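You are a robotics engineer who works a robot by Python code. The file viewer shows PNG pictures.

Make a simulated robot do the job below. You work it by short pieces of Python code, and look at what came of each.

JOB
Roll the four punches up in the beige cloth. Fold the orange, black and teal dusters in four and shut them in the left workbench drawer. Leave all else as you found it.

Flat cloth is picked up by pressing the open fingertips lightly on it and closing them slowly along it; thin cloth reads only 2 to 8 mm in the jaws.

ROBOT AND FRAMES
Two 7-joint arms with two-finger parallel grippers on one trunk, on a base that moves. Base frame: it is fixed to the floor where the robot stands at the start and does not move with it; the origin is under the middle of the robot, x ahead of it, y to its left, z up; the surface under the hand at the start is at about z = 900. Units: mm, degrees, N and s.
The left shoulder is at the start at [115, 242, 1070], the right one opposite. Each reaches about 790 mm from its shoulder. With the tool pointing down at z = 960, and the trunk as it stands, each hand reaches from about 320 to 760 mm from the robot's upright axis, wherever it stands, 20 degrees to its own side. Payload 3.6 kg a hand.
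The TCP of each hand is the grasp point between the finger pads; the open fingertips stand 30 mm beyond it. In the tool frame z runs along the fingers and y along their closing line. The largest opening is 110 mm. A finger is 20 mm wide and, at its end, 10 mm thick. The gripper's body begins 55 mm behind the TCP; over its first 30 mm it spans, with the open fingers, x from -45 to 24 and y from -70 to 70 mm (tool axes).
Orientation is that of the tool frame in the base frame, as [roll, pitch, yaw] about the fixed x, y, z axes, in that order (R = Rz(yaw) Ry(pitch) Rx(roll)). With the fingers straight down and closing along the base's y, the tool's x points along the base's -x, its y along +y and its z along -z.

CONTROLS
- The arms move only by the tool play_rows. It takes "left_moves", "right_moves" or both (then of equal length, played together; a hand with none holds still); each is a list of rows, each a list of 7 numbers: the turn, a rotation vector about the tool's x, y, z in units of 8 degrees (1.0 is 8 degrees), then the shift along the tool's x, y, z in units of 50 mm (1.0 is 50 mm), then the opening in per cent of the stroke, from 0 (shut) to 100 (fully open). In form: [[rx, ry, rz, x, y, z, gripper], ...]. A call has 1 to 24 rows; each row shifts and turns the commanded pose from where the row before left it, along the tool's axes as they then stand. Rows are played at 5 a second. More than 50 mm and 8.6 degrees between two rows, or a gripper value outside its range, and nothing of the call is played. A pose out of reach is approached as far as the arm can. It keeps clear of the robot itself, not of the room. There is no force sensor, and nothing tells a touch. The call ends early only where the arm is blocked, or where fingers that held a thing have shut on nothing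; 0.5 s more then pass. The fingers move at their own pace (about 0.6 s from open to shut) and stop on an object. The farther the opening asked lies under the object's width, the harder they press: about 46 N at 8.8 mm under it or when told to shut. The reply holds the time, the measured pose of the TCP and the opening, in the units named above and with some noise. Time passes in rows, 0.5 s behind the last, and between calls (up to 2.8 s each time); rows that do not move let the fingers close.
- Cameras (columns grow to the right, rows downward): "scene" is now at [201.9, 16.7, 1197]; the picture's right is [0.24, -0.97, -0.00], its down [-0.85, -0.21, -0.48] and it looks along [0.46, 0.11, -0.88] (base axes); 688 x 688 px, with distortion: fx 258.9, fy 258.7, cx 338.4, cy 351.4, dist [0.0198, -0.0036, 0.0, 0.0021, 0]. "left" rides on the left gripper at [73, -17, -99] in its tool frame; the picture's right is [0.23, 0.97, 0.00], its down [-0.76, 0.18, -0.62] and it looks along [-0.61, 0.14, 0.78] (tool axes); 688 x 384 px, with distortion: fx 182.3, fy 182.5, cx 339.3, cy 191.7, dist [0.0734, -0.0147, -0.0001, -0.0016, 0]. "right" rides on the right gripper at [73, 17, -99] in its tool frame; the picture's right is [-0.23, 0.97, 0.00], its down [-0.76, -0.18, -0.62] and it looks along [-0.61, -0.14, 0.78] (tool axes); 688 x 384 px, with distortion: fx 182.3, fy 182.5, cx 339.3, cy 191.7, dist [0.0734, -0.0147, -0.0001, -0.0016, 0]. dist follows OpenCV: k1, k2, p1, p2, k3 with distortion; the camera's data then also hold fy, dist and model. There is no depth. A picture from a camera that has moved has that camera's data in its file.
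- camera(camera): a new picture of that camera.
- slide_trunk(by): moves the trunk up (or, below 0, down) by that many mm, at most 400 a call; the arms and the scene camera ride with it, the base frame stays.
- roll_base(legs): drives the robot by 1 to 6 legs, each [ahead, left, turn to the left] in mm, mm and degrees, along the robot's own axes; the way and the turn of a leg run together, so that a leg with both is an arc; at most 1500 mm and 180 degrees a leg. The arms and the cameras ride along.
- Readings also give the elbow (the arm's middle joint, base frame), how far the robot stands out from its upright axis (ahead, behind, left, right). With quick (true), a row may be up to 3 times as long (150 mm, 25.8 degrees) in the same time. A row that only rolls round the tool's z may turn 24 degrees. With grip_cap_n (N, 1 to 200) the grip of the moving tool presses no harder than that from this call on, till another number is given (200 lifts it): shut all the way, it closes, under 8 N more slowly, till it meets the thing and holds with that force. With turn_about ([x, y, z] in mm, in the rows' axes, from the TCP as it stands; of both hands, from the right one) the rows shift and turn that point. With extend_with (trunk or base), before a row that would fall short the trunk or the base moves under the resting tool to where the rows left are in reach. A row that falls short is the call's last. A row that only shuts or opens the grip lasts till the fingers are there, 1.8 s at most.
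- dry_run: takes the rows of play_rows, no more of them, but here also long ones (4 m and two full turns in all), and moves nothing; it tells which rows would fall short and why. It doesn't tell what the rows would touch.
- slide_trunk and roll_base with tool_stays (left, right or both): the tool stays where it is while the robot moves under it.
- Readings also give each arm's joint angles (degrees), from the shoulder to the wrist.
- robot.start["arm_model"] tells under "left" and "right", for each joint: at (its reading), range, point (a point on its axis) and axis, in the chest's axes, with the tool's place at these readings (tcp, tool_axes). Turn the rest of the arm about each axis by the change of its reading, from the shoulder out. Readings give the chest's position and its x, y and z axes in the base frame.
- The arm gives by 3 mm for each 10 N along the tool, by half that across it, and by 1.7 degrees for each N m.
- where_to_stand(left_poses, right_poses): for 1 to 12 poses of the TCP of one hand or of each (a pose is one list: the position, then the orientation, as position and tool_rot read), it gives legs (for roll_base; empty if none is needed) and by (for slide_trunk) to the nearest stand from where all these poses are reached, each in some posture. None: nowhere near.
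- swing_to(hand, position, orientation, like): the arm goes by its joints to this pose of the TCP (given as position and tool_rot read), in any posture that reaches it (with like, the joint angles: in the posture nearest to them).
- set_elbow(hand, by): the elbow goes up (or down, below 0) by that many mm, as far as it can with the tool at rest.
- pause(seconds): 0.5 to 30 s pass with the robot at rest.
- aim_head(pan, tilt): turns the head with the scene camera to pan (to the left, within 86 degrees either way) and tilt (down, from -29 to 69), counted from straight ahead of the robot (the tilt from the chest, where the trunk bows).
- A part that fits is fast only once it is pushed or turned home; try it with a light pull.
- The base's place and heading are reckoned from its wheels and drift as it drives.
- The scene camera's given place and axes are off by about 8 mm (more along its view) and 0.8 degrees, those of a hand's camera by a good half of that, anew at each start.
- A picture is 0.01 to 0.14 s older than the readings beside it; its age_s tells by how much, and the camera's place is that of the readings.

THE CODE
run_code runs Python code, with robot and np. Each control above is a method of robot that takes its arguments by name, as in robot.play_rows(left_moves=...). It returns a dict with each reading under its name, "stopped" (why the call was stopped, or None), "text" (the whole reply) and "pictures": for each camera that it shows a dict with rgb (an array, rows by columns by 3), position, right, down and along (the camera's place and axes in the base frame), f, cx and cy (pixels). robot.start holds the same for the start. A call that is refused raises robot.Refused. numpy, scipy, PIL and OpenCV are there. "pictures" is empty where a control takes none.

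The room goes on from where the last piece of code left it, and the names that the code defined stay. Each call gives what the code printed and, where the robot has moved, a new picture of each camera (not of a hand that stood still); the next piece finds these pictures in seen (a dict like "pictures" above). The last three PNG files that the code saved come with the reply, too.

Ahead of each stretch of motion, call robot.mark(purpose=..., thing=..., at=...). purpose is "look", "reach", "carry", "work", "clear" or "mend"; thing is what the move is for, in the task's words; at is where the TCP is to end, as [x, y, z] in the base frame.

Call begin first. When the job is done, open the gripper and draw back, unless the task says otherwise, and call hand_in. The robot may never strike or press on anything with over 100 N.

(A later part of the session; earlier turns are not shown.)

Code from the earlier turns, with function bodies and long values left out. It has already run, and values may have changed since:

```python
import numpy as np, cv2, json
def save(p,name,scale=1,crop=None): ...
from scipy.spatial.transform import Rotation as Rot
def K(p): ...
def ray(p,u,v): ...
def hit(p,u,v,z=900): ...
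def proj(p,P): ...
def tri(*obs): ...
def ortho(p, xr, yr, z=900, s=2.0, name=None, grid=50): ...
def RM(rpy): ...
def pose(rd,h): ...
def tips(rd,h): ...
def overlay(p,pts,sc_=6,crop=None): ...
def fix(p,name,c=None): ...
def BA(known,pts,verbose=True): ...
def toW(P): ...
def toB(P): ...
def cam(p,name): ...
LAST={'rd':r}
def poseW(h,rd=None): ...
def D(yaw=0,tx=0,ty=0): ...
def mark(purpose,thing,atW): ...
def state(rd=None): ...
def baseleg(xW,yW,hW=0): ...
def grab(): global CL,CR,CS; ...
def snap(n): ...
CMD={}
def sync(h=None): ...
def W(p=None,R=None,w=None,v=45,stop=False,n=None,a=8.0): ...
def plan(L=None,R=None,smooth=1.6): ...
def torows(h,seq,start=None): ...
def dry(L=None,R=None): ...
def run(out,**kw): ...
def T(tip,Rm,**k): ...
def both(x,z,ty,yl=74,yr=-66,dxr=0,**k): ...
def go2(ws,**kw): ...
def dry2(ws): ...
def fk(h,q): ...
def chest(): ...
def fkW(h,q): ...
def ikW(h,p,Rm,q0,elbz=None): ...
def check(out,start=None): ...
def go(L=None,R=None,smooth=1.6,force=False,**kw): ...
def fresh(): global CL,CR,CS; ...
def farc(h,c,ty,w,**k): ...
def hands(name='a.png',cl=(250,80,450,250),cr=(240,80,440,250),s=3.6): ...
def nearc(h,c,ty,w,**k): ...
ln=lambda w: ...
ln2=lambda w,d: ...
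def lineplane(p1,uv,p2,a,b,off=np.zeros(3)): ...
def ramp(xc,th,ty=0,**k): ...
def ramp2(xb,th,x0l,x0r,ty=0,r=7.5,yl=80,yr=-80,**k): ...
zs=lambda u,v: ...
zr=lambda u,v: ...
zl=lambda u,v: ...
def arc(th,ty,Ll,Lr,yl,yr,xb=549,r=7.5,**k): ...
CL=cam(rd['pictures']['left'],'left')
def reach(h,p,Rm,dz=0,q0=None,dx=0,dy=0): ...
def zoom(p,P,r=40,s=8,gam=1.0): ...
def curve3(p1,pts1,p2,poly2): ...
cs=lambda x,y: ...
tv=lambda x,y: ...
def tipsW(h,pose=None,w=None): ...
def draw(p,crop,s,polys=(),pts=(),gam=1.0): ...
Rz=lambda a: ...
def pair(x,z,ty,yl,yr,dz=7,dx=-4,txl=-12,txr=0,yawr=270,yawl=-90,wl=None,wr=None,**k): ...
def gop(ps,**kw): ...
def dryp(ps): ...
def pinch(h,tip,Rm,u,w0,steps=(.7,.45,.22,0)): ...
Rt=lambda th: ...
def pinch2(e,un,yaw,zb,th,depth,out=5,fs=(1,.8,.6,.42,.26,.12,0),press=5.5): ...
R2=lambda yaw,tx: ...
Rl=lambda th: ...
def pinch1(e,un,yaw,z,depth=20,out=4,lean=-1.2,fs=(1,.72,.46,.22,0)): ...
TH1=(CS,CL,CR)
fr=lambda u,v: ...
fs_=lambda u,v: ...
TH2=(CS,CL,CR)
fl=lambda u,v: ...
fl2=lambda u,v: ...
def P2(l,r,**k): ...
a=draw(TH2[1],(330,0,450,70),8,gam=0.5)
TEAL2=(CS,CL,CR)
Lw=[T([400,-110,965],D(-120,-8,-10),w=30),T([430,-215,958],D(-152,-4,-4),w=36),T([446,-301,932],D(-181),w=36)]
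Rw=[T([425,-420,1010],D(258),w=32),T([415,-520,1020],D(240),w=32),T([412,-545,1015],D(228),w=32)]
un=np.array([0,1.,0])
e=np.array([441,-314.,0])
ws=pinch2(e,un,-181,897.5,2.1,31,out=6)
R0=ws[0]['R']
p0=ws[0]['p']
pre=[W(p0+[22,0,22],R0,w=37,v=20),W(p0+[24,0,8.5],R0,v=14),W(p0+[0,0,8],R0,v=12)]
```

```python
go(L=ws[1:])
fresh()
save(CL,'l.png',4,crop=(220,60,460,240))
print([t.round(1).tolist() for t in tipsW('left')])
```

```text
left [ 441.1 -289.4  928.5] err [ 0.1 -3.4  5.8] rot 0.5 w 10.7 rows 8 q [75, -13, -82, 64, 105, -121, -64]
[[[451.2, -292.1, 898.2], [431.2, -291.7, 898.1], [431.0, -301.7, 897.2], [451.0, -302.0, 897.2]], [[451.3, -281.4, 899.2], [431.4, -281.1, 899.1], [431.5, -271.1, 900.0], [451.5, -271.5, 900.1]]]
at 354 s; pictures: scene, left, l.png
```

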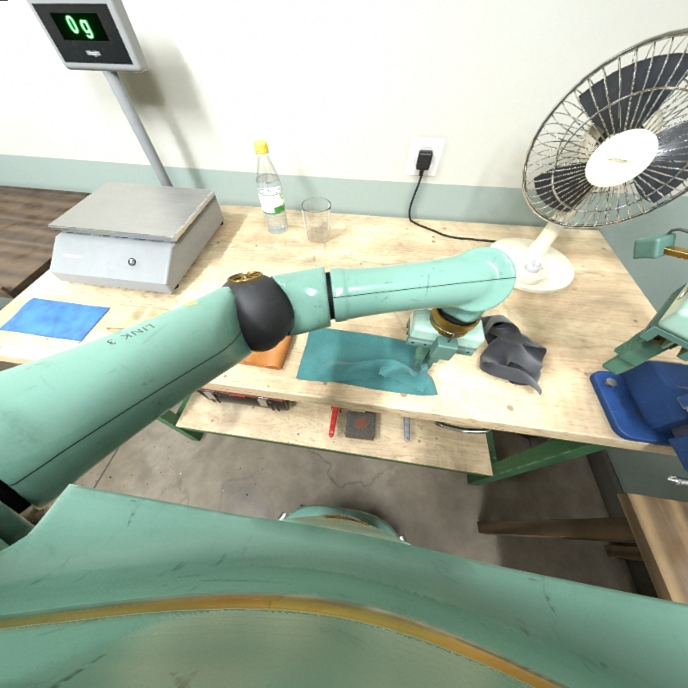

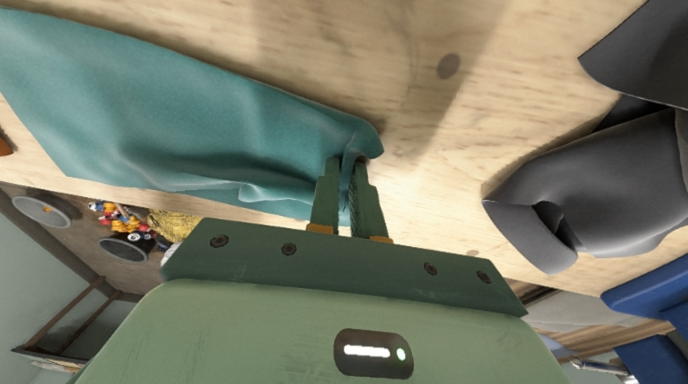

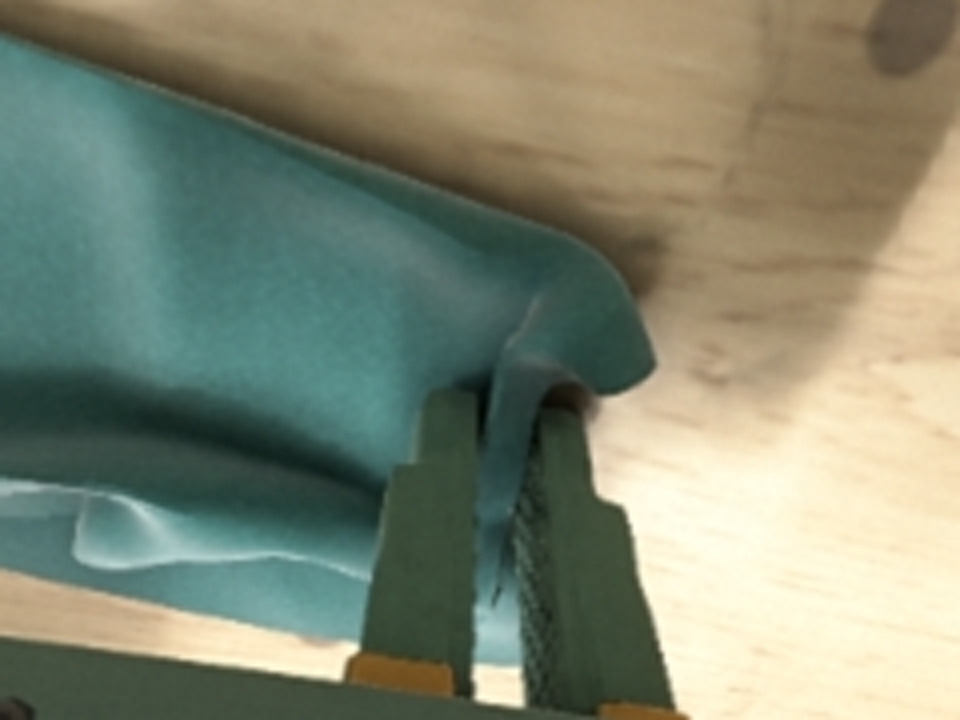

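```python
pc,Rc,_=CMD['left']
go(L=[W(pc+[0,0,3.8],Rc,w=0,n=1),W(n=3)])
fresh()
save(CL,'l.png',4,crop=(220,60,460,240))
save(CS,'s.png',6,crop=(350,300,490,410))
```

```text
left [ 441.4 -287.1  928.6] err [ 0.4 -1.   2.1] rot 0.1 w 10.5 rows 4 q [76, -13, -82, 64, 106, -121, -64]
at 355 s; pictures: scene, l.png, s.png
```

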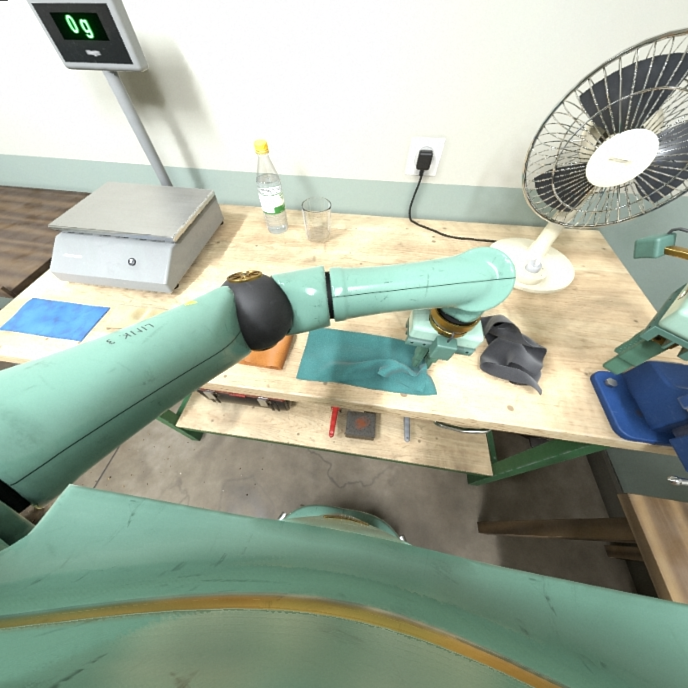

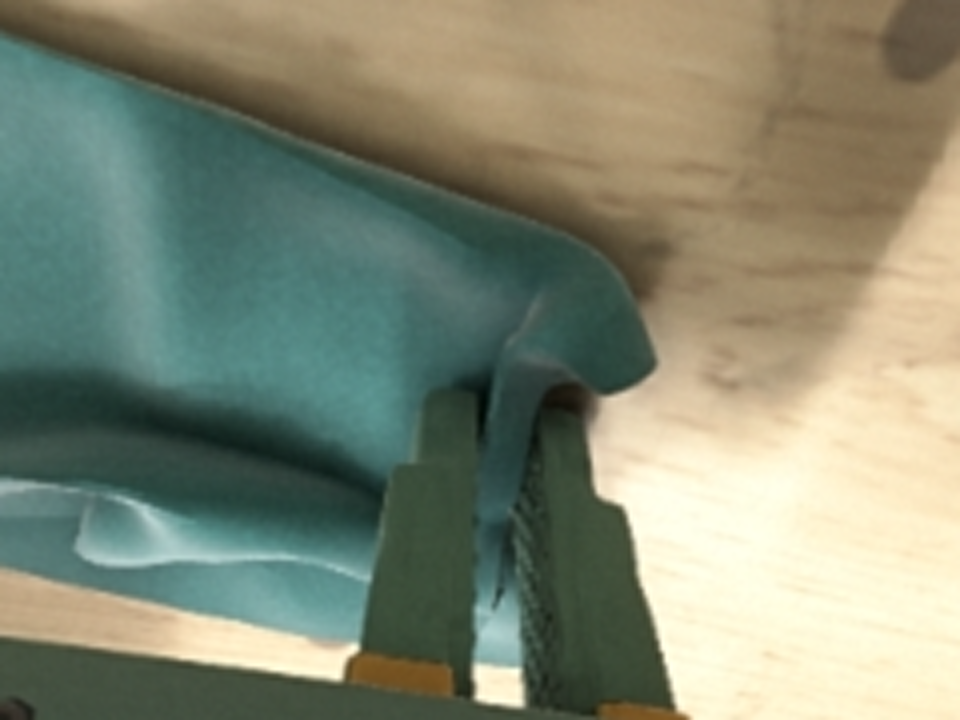

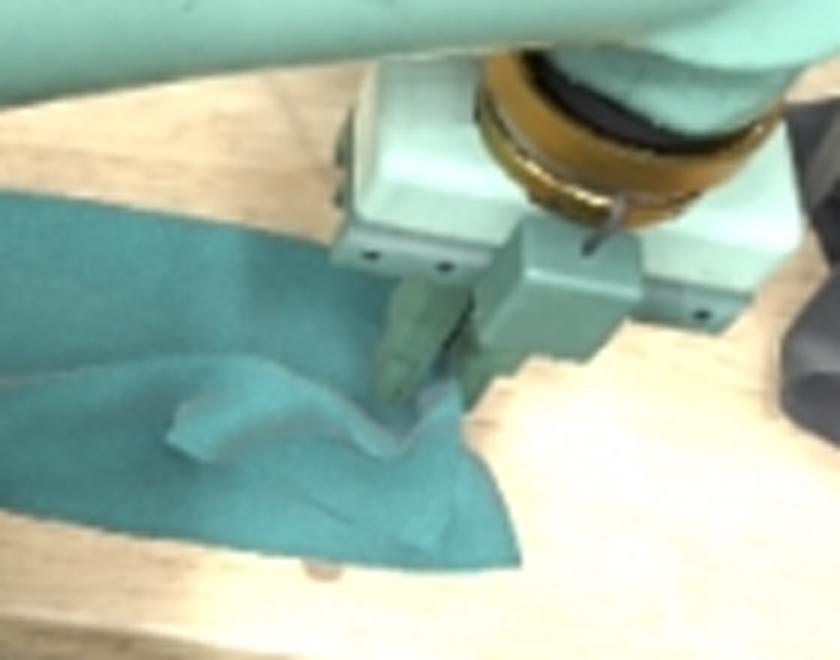

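```python
mark('work','teal duster',[441,-65,945])
go(L=[T([441,-278,914],R2(-1,3),v=15),T([441,-258,938],R2(-1,-3),v=25),T([441,-232,962],R2(-1,-9),v=28)])
fresh()
save(CL,'l.png',3,crop=(120,20,460,260))
save(CS,'s.png',6,crop=(290,280,490,410))
```

```text
left [ 441.3 -226.9  991.6] err [ 0.2  0.4 -0. ] rot 0.2 w 10.3 rows 4 q [75, 7, -72, 92, 110, -119, -62]
at 357 s; pictures: scene, left, l.png, s.png
```

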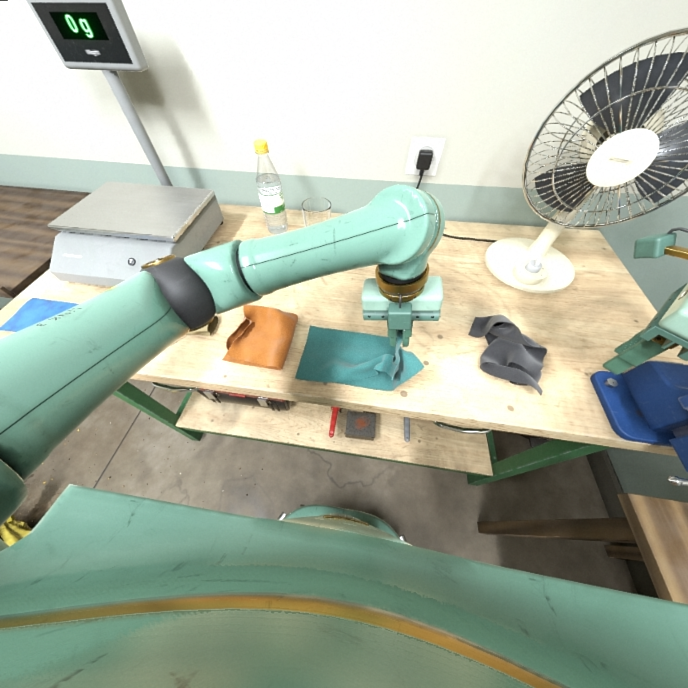

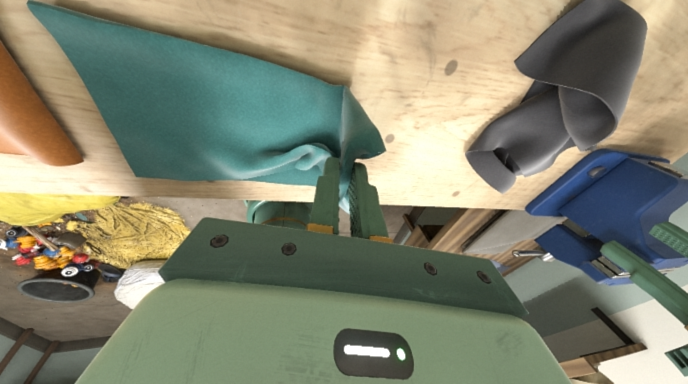

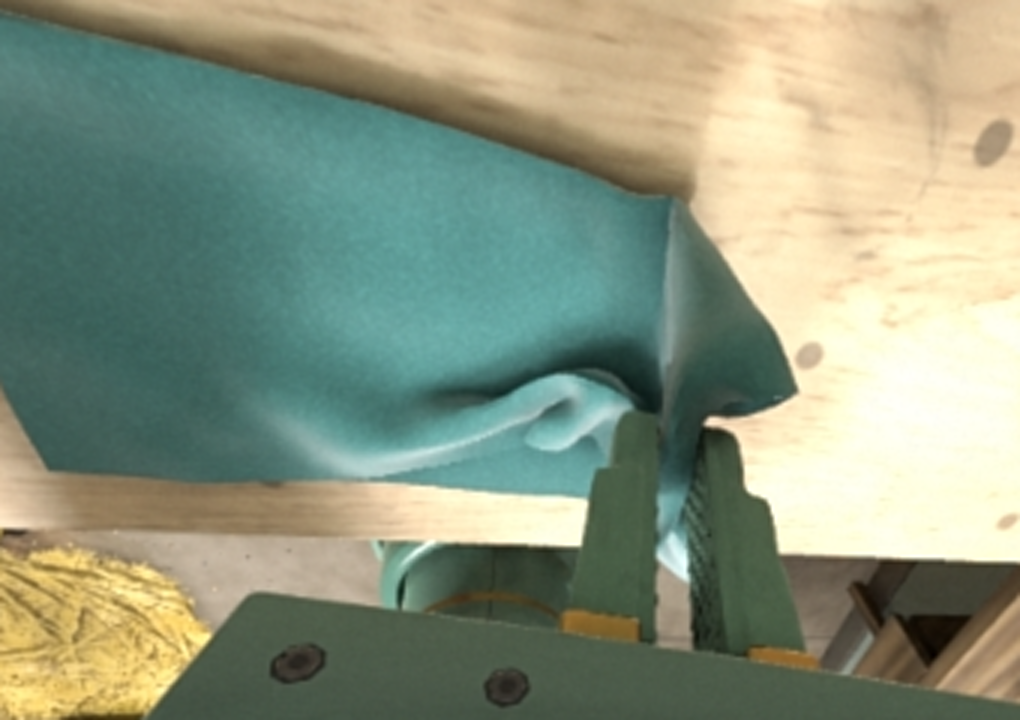

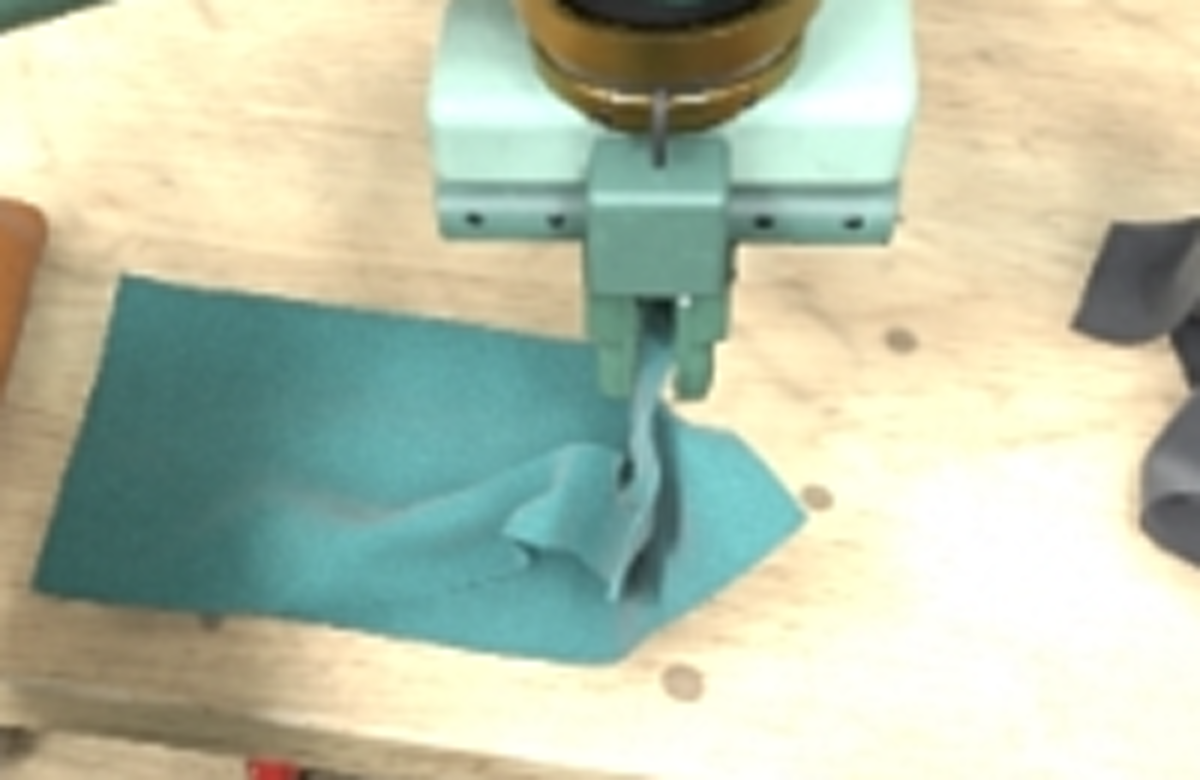

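```python
go(L=[T([441,-200,980],R2(-1,-16),v=30),T([441,-170,984],R2(-1,-24),v=30),T([441,-130,962],R2(-1,-34),v=28),T([441,-98,934],R2(-1,-42),v=24)])
fresh()
save(CL,'l.png',3,crop=(170,20,510,260))
save(CS,'s.png',7,crop=(270,290,430,410))
ortho(CS,(330,560),(-260,0),z=905,s=4,name='o.png')
```

```text
left [441.5 -76.8 956.3] err [0.2 1.2 0. ] rot 0.1 w 9.8 rows 7 q [42, 36, -40, 109, 108, -94, -104]
at 359 s; pictures: scene, left, l.png, s.png, o.png
```

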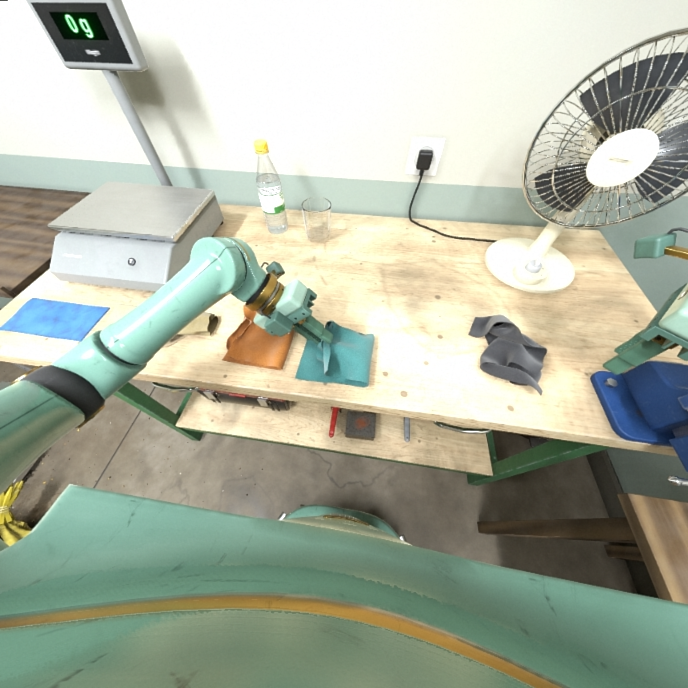

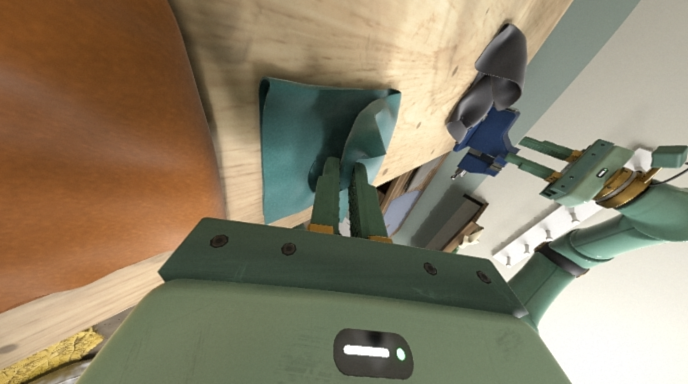

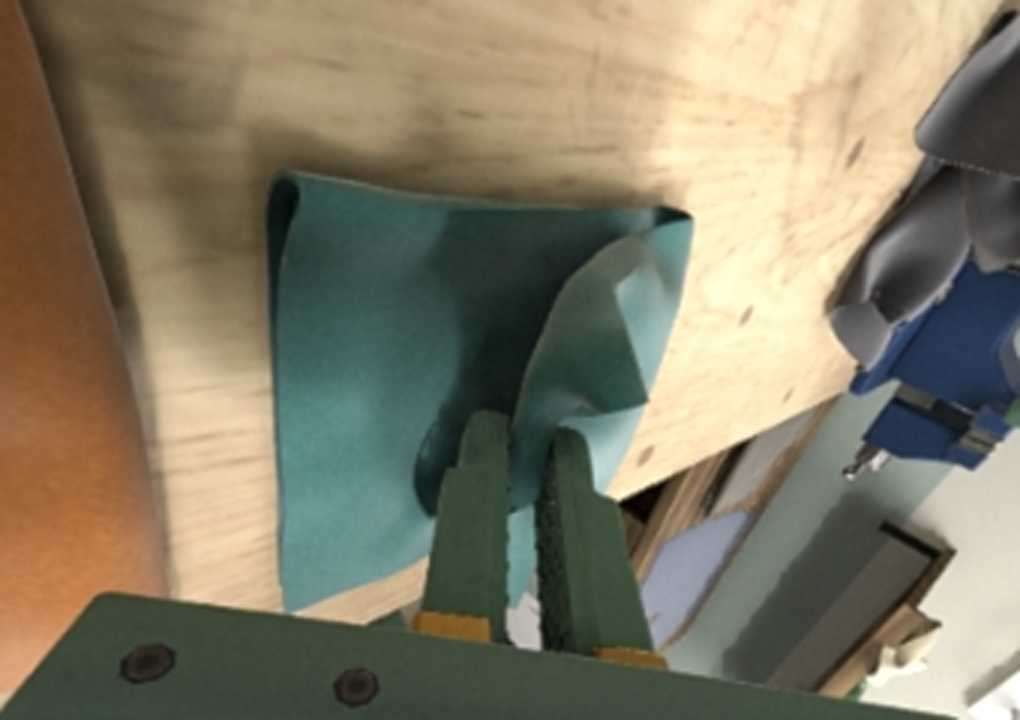

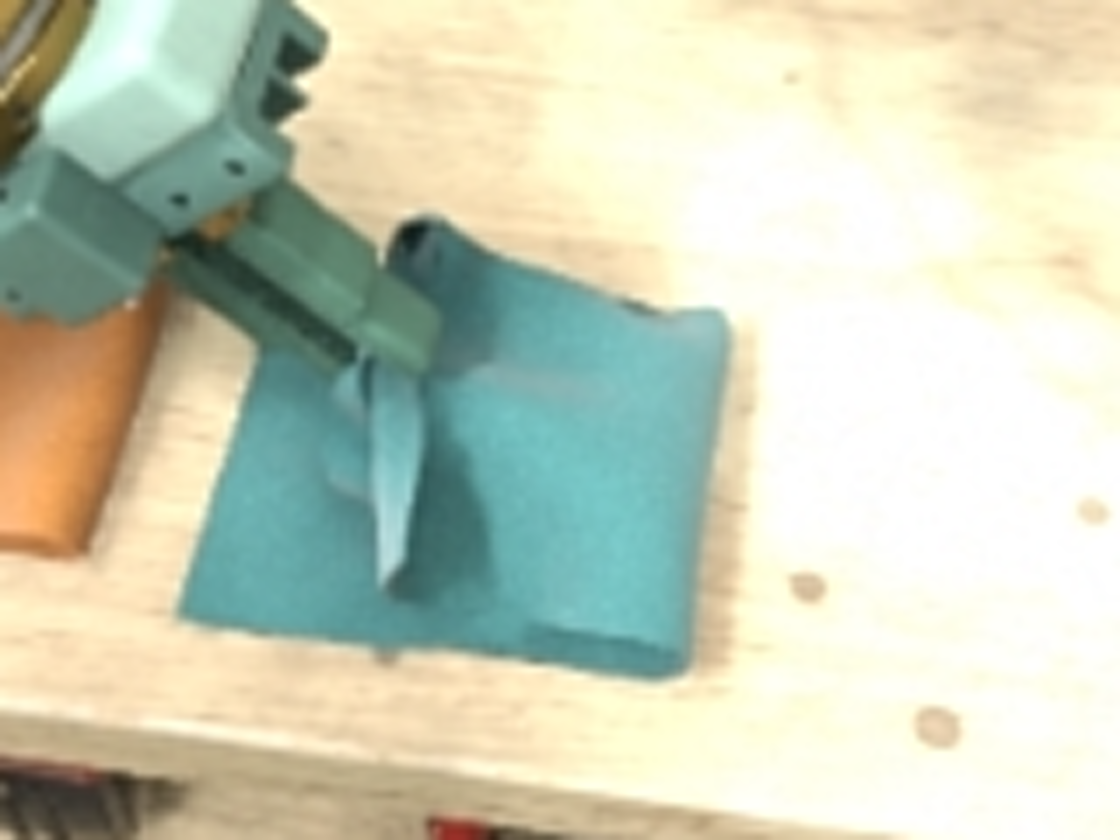

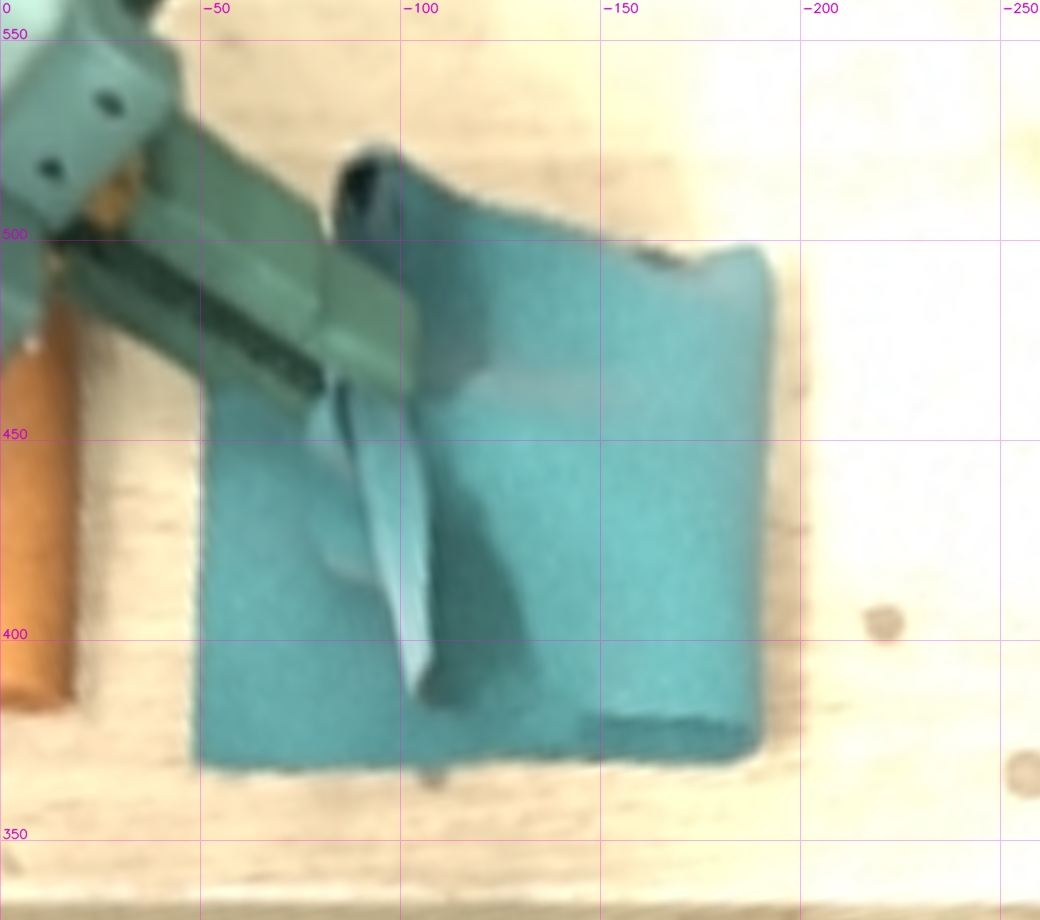

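```python
go(L=[T([440,-82,924],R2(-1,-43),v=14),T([440,-71,918],R2(-1,-43),v=12,stop=True)])
mark('clear','teal duster',[440,-35,990])
go(L=[T([440,-68,921],R2(-1,-39),w=24,n=1),T([440,-58,918],R2(-1,-30),w=24,n=1),T([440,-48,915],R2(-1,-21),w=22,n=1),T([440,-41,915],R2(-1,-14),w=20,n=1),T([440,-38,935],R2(-1,-12),w=20,n=1),T([440,-36,965],R2(-1,-12),w=20,n=1)])
fresh()
save(CL,'l.png',3,crop=(220,0,560,240))
save(CS,'s.png',7,crop=(270,290,430,410))
ortho(CS,(330,560),(-260,0),z=905,s=4,name='o.png')
```

```text
left [440.7 -50.3 940.6] err [0.4 0.2 0.7] rot 0.1 w 9.8 rows 3 q [38, 39, -37, 107, 110, -92, -111]
left [440.7 -29.2 994.7] err [0.6 0.6 0.4] rot 0.3 w 20.8 rows 7 q [65, 40, -58, 113, 117, -120, -75]
at 362 s; pictures: scene, left, l.png, s.png, o.png
```

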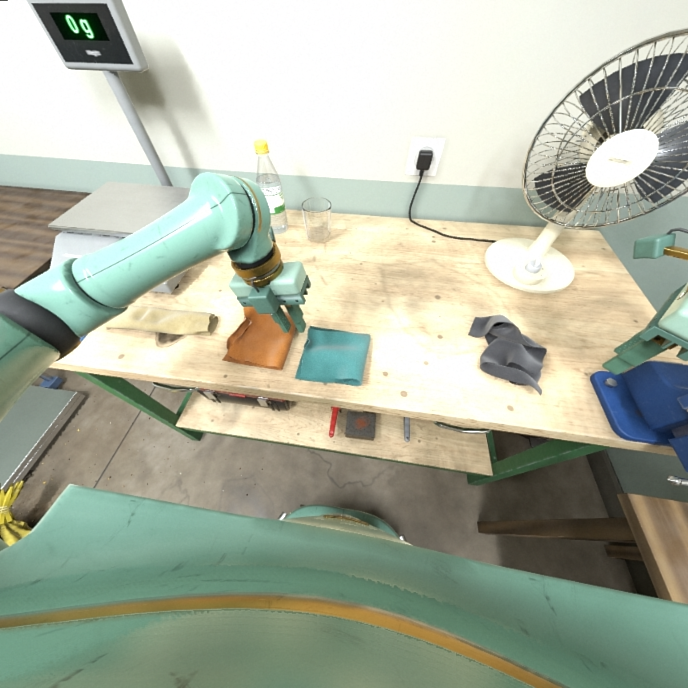

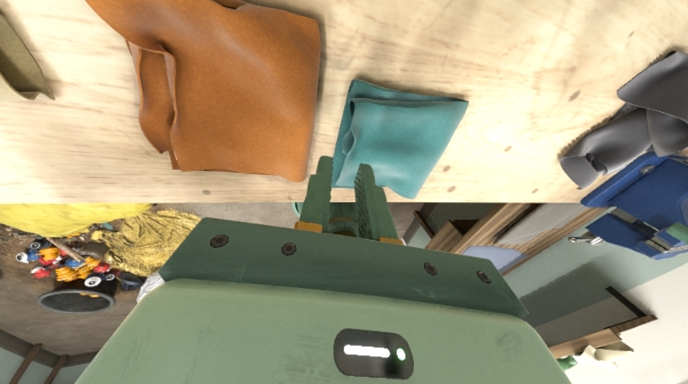

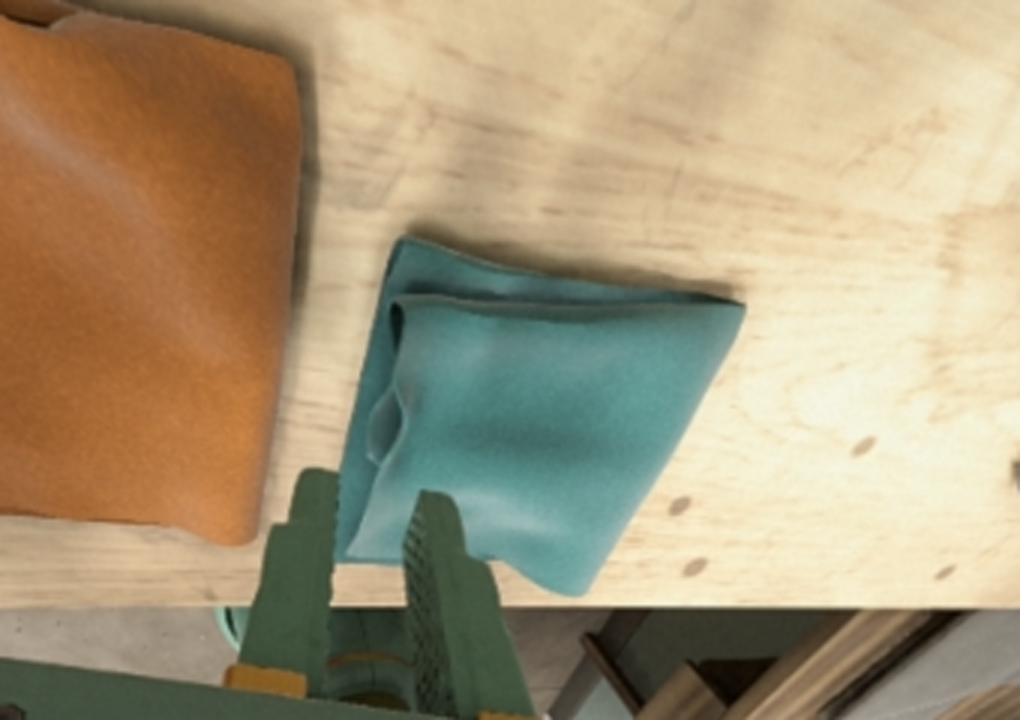

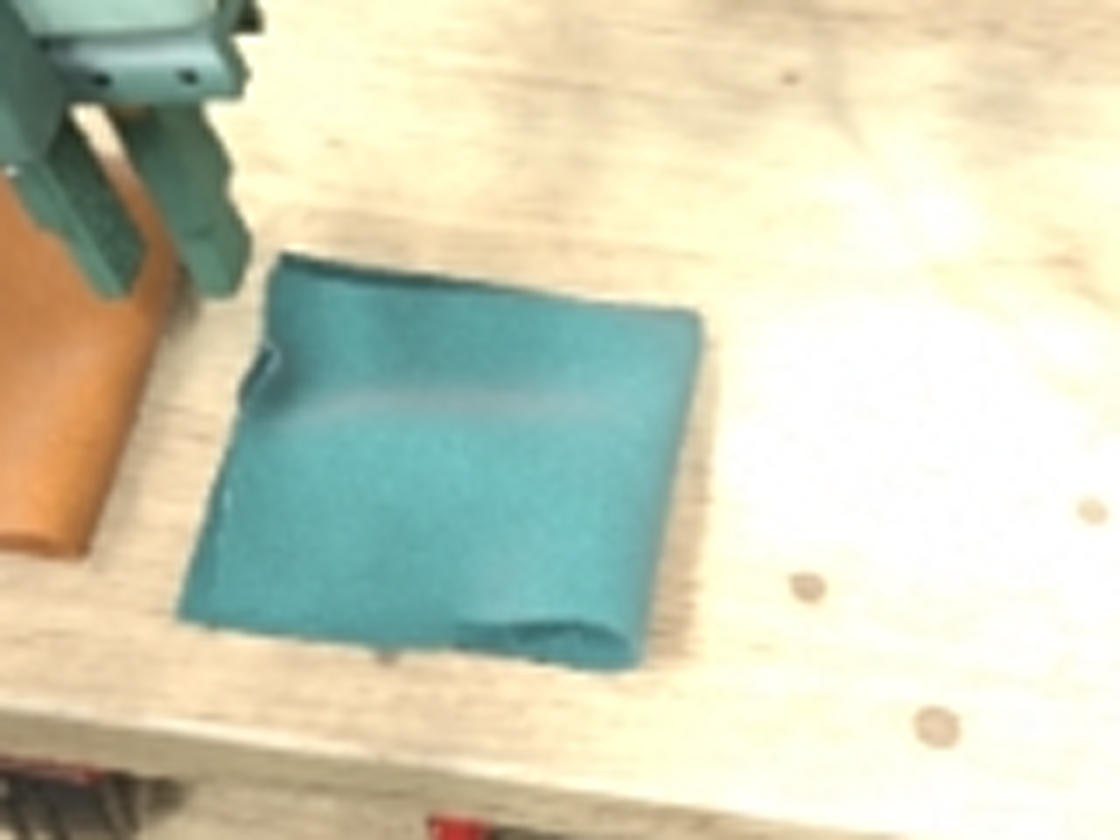

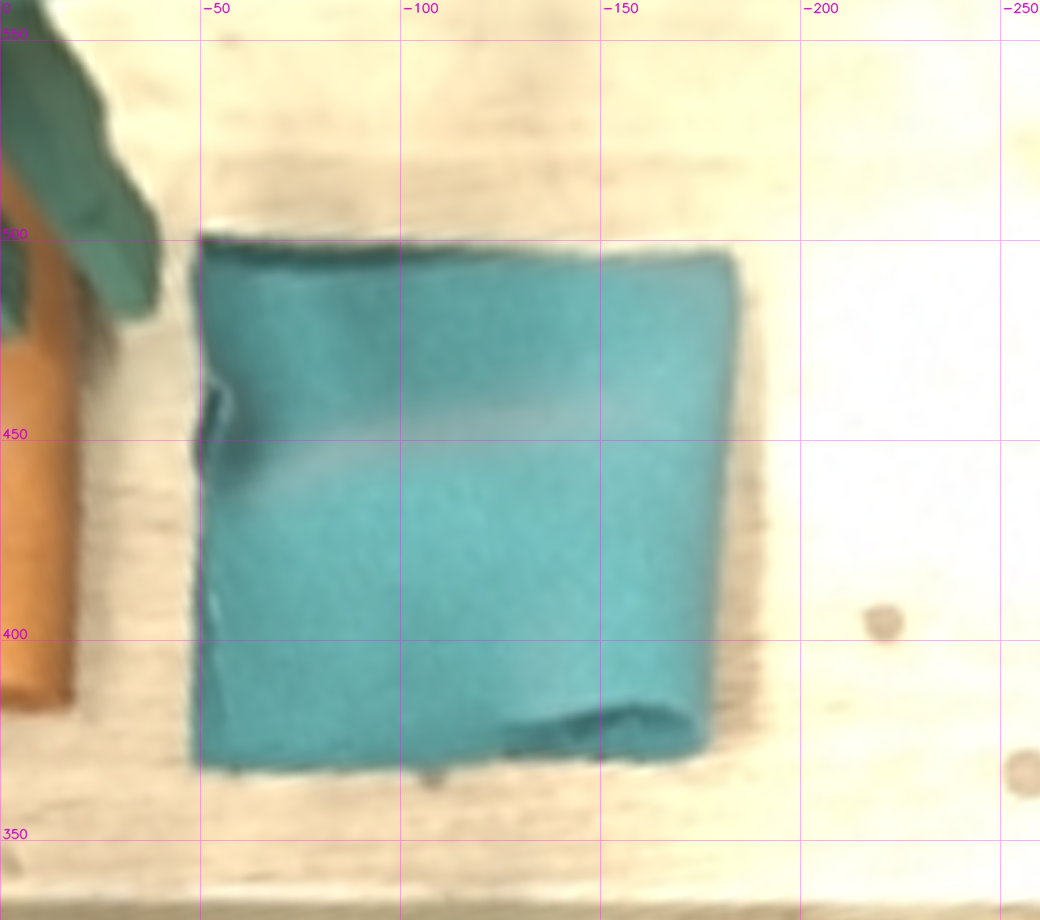

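```python
cap=tri((CS,622,159),(TH2[1],439,162),(TH1[1],420.5,148.5)); print(cap)
save(draw(CS,(510,20,688,260),4),'s.png')
save(draw(TH2[1],(410,100,530,220),7),'l.png')
save(draw(CR,(215,0,375,125),7,gam=0.55),'r.png')
print([l for l in LAST['rd']['text'].split('\n') if 'stands' in l])
```

```text
(array([ 712.4, -553.7, 1159. ]), [5.9, 4.6, 1.5])
['stands out: [540.0, 300.0, 490.0, 600.0]']
at 362 s; pictures: s.png, l.png, r.png
```

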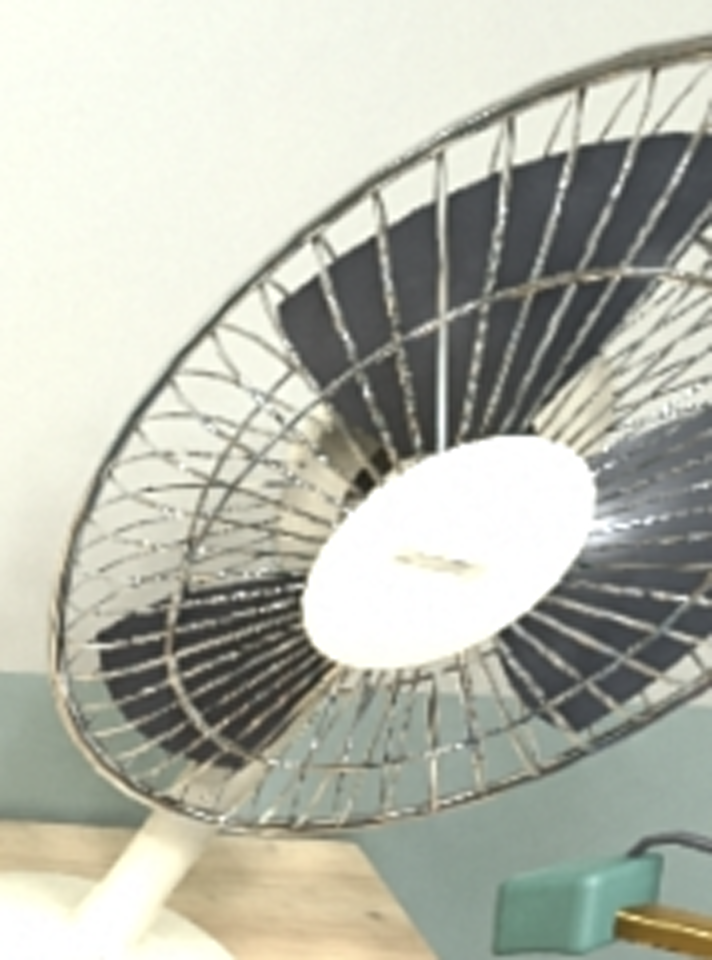

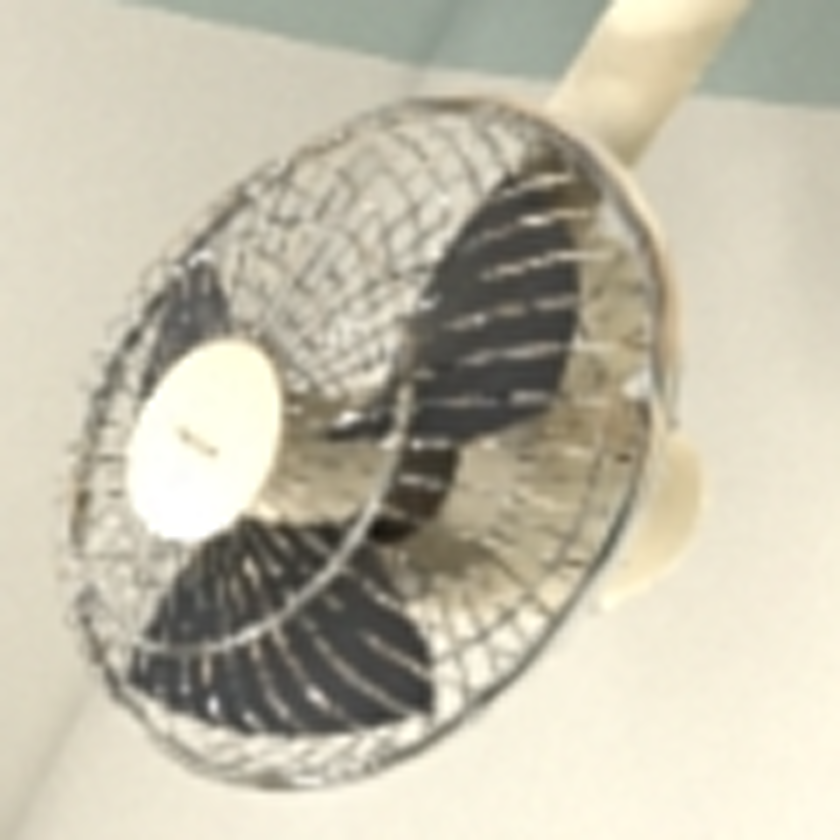

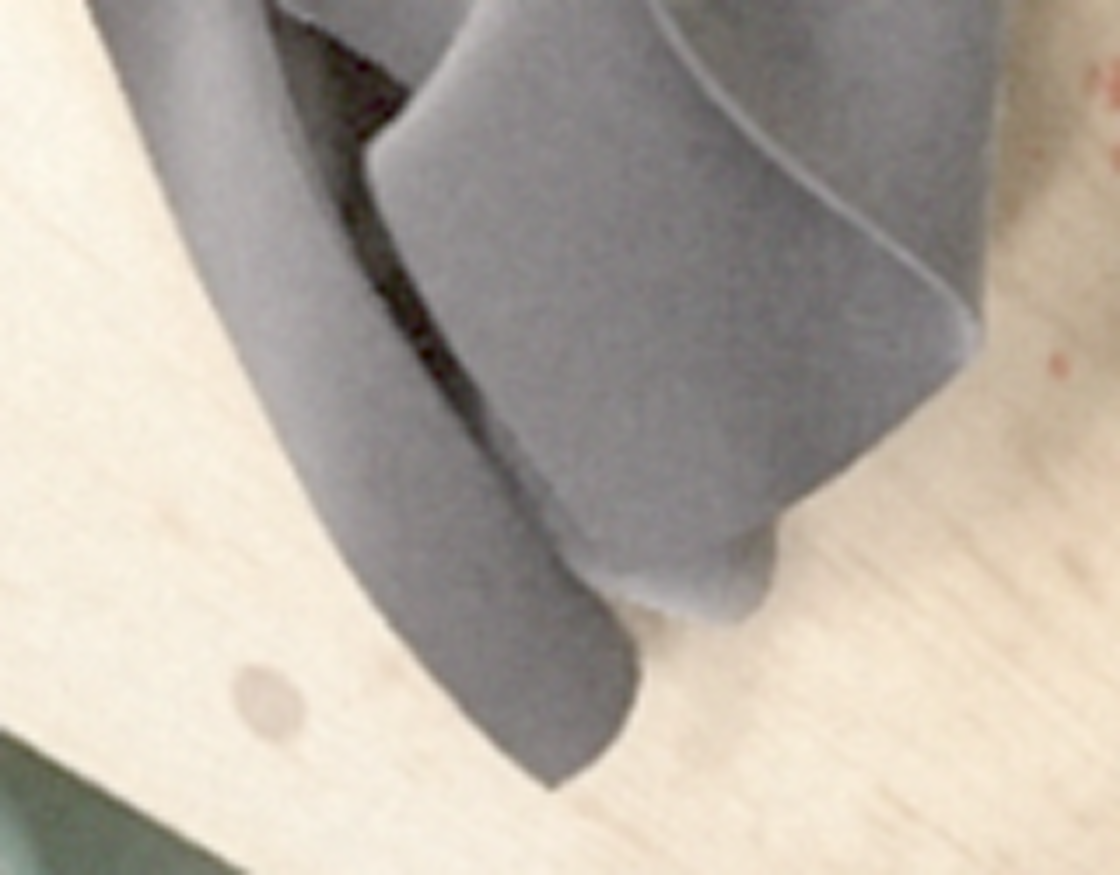

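```python
S2=TEAL2[0]
fs_=lambda u,v:(S2,455+u/9-.5,300+v/9-.5)
fr=lambda u,v:(CR,215+u/7-.5,v/7-.5)
print(tri(fs_(770,856),fr(552,790)))
# near hem
polyS=[fs_(*p)[1:] for p in [(770,856),(735,810),(690,775),(640,752),(560,735),(480,715),(380,690),(290,655),(235,615)]]
print(curve3(CR,[fr(*p)[1:] for p in [(552,790),(490,735),(420,665),(350,570),(290,460),(220,310),(150,150),(90,5)]],S2,polyS).round(1))
polyS=[fs_(*p)[1:] for p in [(770,856),(778,820),(755,770),(735,742),(690,695),(640,655),(570,622),(480,600),(420,590)]]
print(curve3(CR,[fr(*p)[1:] for p in [(600,755),(630,710),(638,660),(610,605),(560,560),(480,440),(400,320),(330,200),(270,20)]],S2,polyS).round(1))
BL0=(CS,CL,CR)
save(draw(CS,(455,300,565,405),9,gam=0.55),'s.png')
```

```text
(array([ 390. , -490.5,  924.9]), [1.4, 1.4])
[[ 388.9 -491.6  924.6    2. ]
 [ 393.3 -481.1  932.2    0.1]
 [ 397.9 -470.1  937.7    0.1]
 [ 403.1 -458.4  937.5    0.1]
 [ 408.6 -446.9  932.     0.1]
 [ 416.4 -433.   924.2    0.1]
 [ 424.8 -419.7  917.1    0.1]
 [ 432.7 -409.6  913.5    0.1]]
[[ 395.4 -495.3  917.     0.1]
 [ 404.9 -496.2  919.8    0.1]
 [ 412.1 -494.1  921.5    0.1]
 [ 417.1 -487.7  925.7    0. ]
 [ 419.2 -480.   931.4    0.1]
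 [ 426.1 -466.8  936.7    0.1]
 [ 431.4 -454.7  937.5    0.1]
 [ 436.1 -443.6  934.2    0.2]
 [ 445.5 -431.6  927.5    2.1]]
at 362 s; pictures: s.png
```

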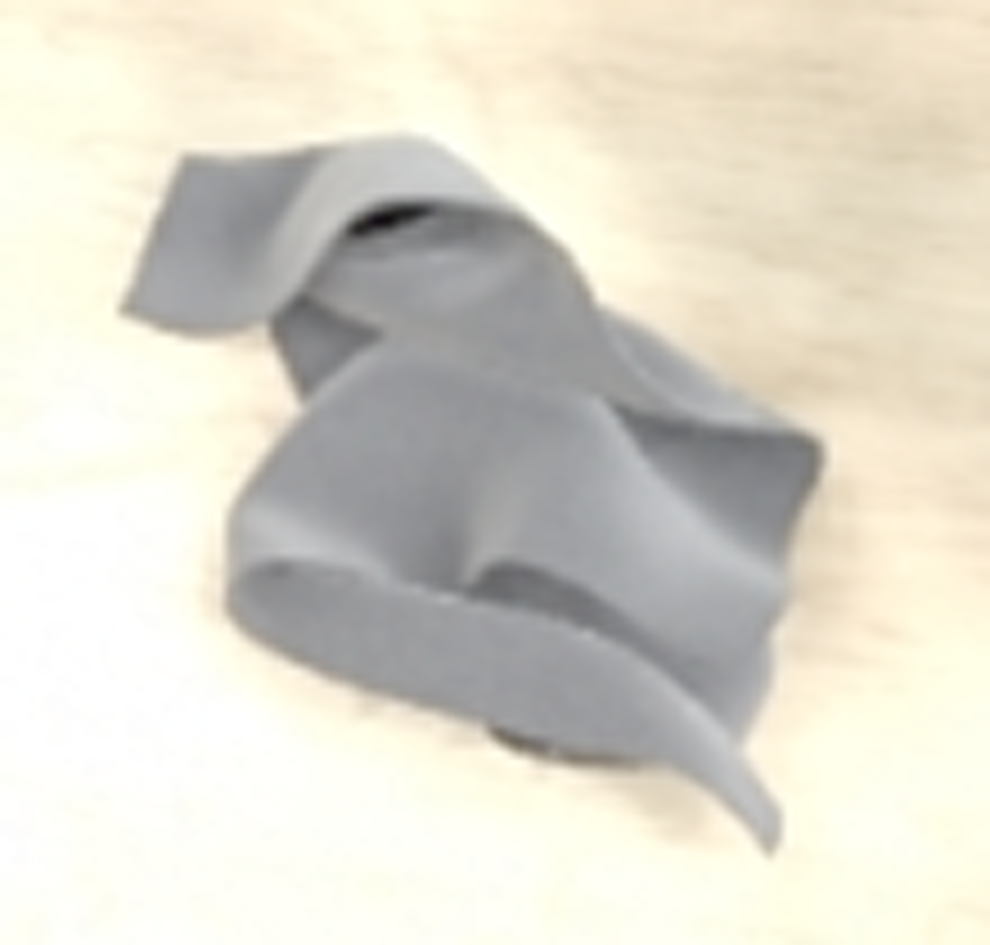

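```python
def Rblk(tilt,roll,yaw=247.3):
    return Rz(yaw-270)@Rot.from_euler('x',roll,degrees=True).as_matrix()@D(270,0,-tilt)
Rm=Rblk(45,17); print(Rm.round(2))
Q=np.array([412,-484.6,928.])
for dx,dy in ((0,0),(0,-144),(-60,-144),(-100,-144)):
    for tilt in (20,28,35,45):
        for roll in (17,):
            Rm=Rblk(tilt,roll); f=Rm[:,2]
            r1=reach('right',T(Q-45*f,Rm)['p'],Rm,dx=dx,dy=dy); r2=reach('right',T(Q,Rm)['p'],Rm,dx=dx,dy=dy)
            print(dx,dy,tilt,roll,r1[0],r1[1],r2[0],r2[1],r2[2])
print(hit(*fs_(560,760),904))
```

```text
[[ 0.4  0.6  0.7]
 [ 0.9 -0.5 -0.1]
 [ 0.3  0.7 -0.7]]
0 0 20 17 [ 116.   86. -123.  139. -137.   70.  -24.] 0.0 [ 107.   80. -123.  134. -142.   63.  -16.] 0.0 [ 142. -720. 1220.]
0 0 28 17 [ 133.   85. -146.  143. -151.   68.  -13.] 9.7 [ 103.   80. -124.  138. -160.   66.   -5.] 0.0 [ 141. -720. 1215.]
0 0 35 17 [ 128.   83. -146.  143. -162.   66.   -4.] 27.9 [  80.   82. -100.  139. -163.   68.   -9.] 19.2 [ 126. -723. 1198.]
0 0 45 17 [ -20.   74.    6.  143. -163.   70.  -27.] 56.4 [ -10.   73.   -4.  139. -163.   68.  -27.] 51.9 [  62. -715. 1127.]
0 -144 20 17 [ 101.   54. -108.  143. -152.   86.    6.] 0.0 [  94.   51. -109.  136. -157.   83.    7.] 0.0 [ 277. -644. 1201.]
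0 -144 28 17 [ 132.   26. -146.  143. -155.   64.   49.] 15.6 [ 123.   28. -146.  139. -163.   68.   48.] 4.3 [ 327. -550. 1326.]
0 -144 35 17 [ 129.   16. -146.  143. -161.   76.   58.] 25.2 [ 124.   19. -146.  139. -163.   75.   54.] 18.4 [ 340. -505. 1338.]
0 -144 45 17 [ 127.   -3. -146.  143. -163.   92.   70.] 28.4 [ 123.    5. -146.  138. -163.   88.   62.] 32.0 [ 353. -429. 1339.]
-60 -144 20 17 [ 101.   51. -107.  130. -145.   80.   -0.] 0.0 [  95.   48. -107.  124. -148.   76.    1.] 0.0 [ 290. -631. 1205.]
-60 -144 28 17 [  99.   49. -109.  135. -160.   88.    7.] 0.0 [  94.   46. -110.  128. -163.   83.    8.] 0.0 [ 298. -623. 1202.]
-60 -144 35 17 [ 129.   24. -146.  138. -163.   71.   51.] 0.8 [ 122.   23. -146.  129. -163.   67.   49.] 5.3 [ 338. -524. 1326.]
-60 -144 45 17 [ 128.   10. -146.  137. -163.   83.   59.] 18.7 [ 121.   13. -146.  128. -163.   79.   53.] 24.2 [ 352. -473. 1329.]
-100 -144 20 17 [ 101.   48. -106.  121. -140.   76.   -5.] 0.0 [  95.   45. -106.  115. -143.   72.   -4.] 0.0 [ 301. -619. 1207.]
-100 -144 28 17 [  99.   47. -108.  127. -155.   83.    3.] 0.0 [  93.   44. -108.  119. -158.   78.    3.] 0.0 [ 305. -615. 1199.]
-100 -144 35 17 [ 112.   38. -126.  130. -163.   81.   23.] 0.0 [ 111.   33. -133.  122. -163.   71.   30.] 0.0 [ 332. -569. 1272.]
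-100 -144 45 17 [ 126.   14. -146.  131. -163.   78.   53.] 13.4 [ 120.   15. -146.  121. -163.   73.   50.] 16.8 [ 352. -486. 1321.]
[ 419.2 -468.2  904. ]
at 362 s; pictures: none, as the robot has not moved
```

```python
nB=np.array([0.923,-0.386,0]); H=np.array([394,-480.5,932.])
RB=Rblk(25,8); fB=RB[:,2]; print(RB.round(2))
tipc=H+25*nB; tipc[2]=920
print(tipc)
mark('reach','black duster corner',tipc-30*fB)
go(R=[T([408,-510,990],Rblk(12,4,238),w=38),T(tipc-38*fB,Rblk(22,8),w=42)])
fresh()
pz=(tipc-30*fB,RB)
save(draw(CR,(240,40,440,220),6,gam=0.55,polys=tipsW('right',pz,42),pts=[H,[390,-490.5,924.9]]),'r.png')
save(draw(CS,(455,290,575,410),8,gam=0.55,polys=tipsW('right',pz,42)),'s.png')
```

```text
[[ 0.4  0.8  0.4]
 [ 0.9 -0.4 -0.1]
 [ 0.1  0.4 -0.9]]
[ 417.1 -490.1  920. ]
right [ 388.5 -488.   981.5] err [-0.  -0.4 -0.1] rot 0.1 w 41.5 rows 4 q [112, 77, -122, 139, -147, 80, -19]
at 363 s; pictures: scene, right, r.png, s.png
```

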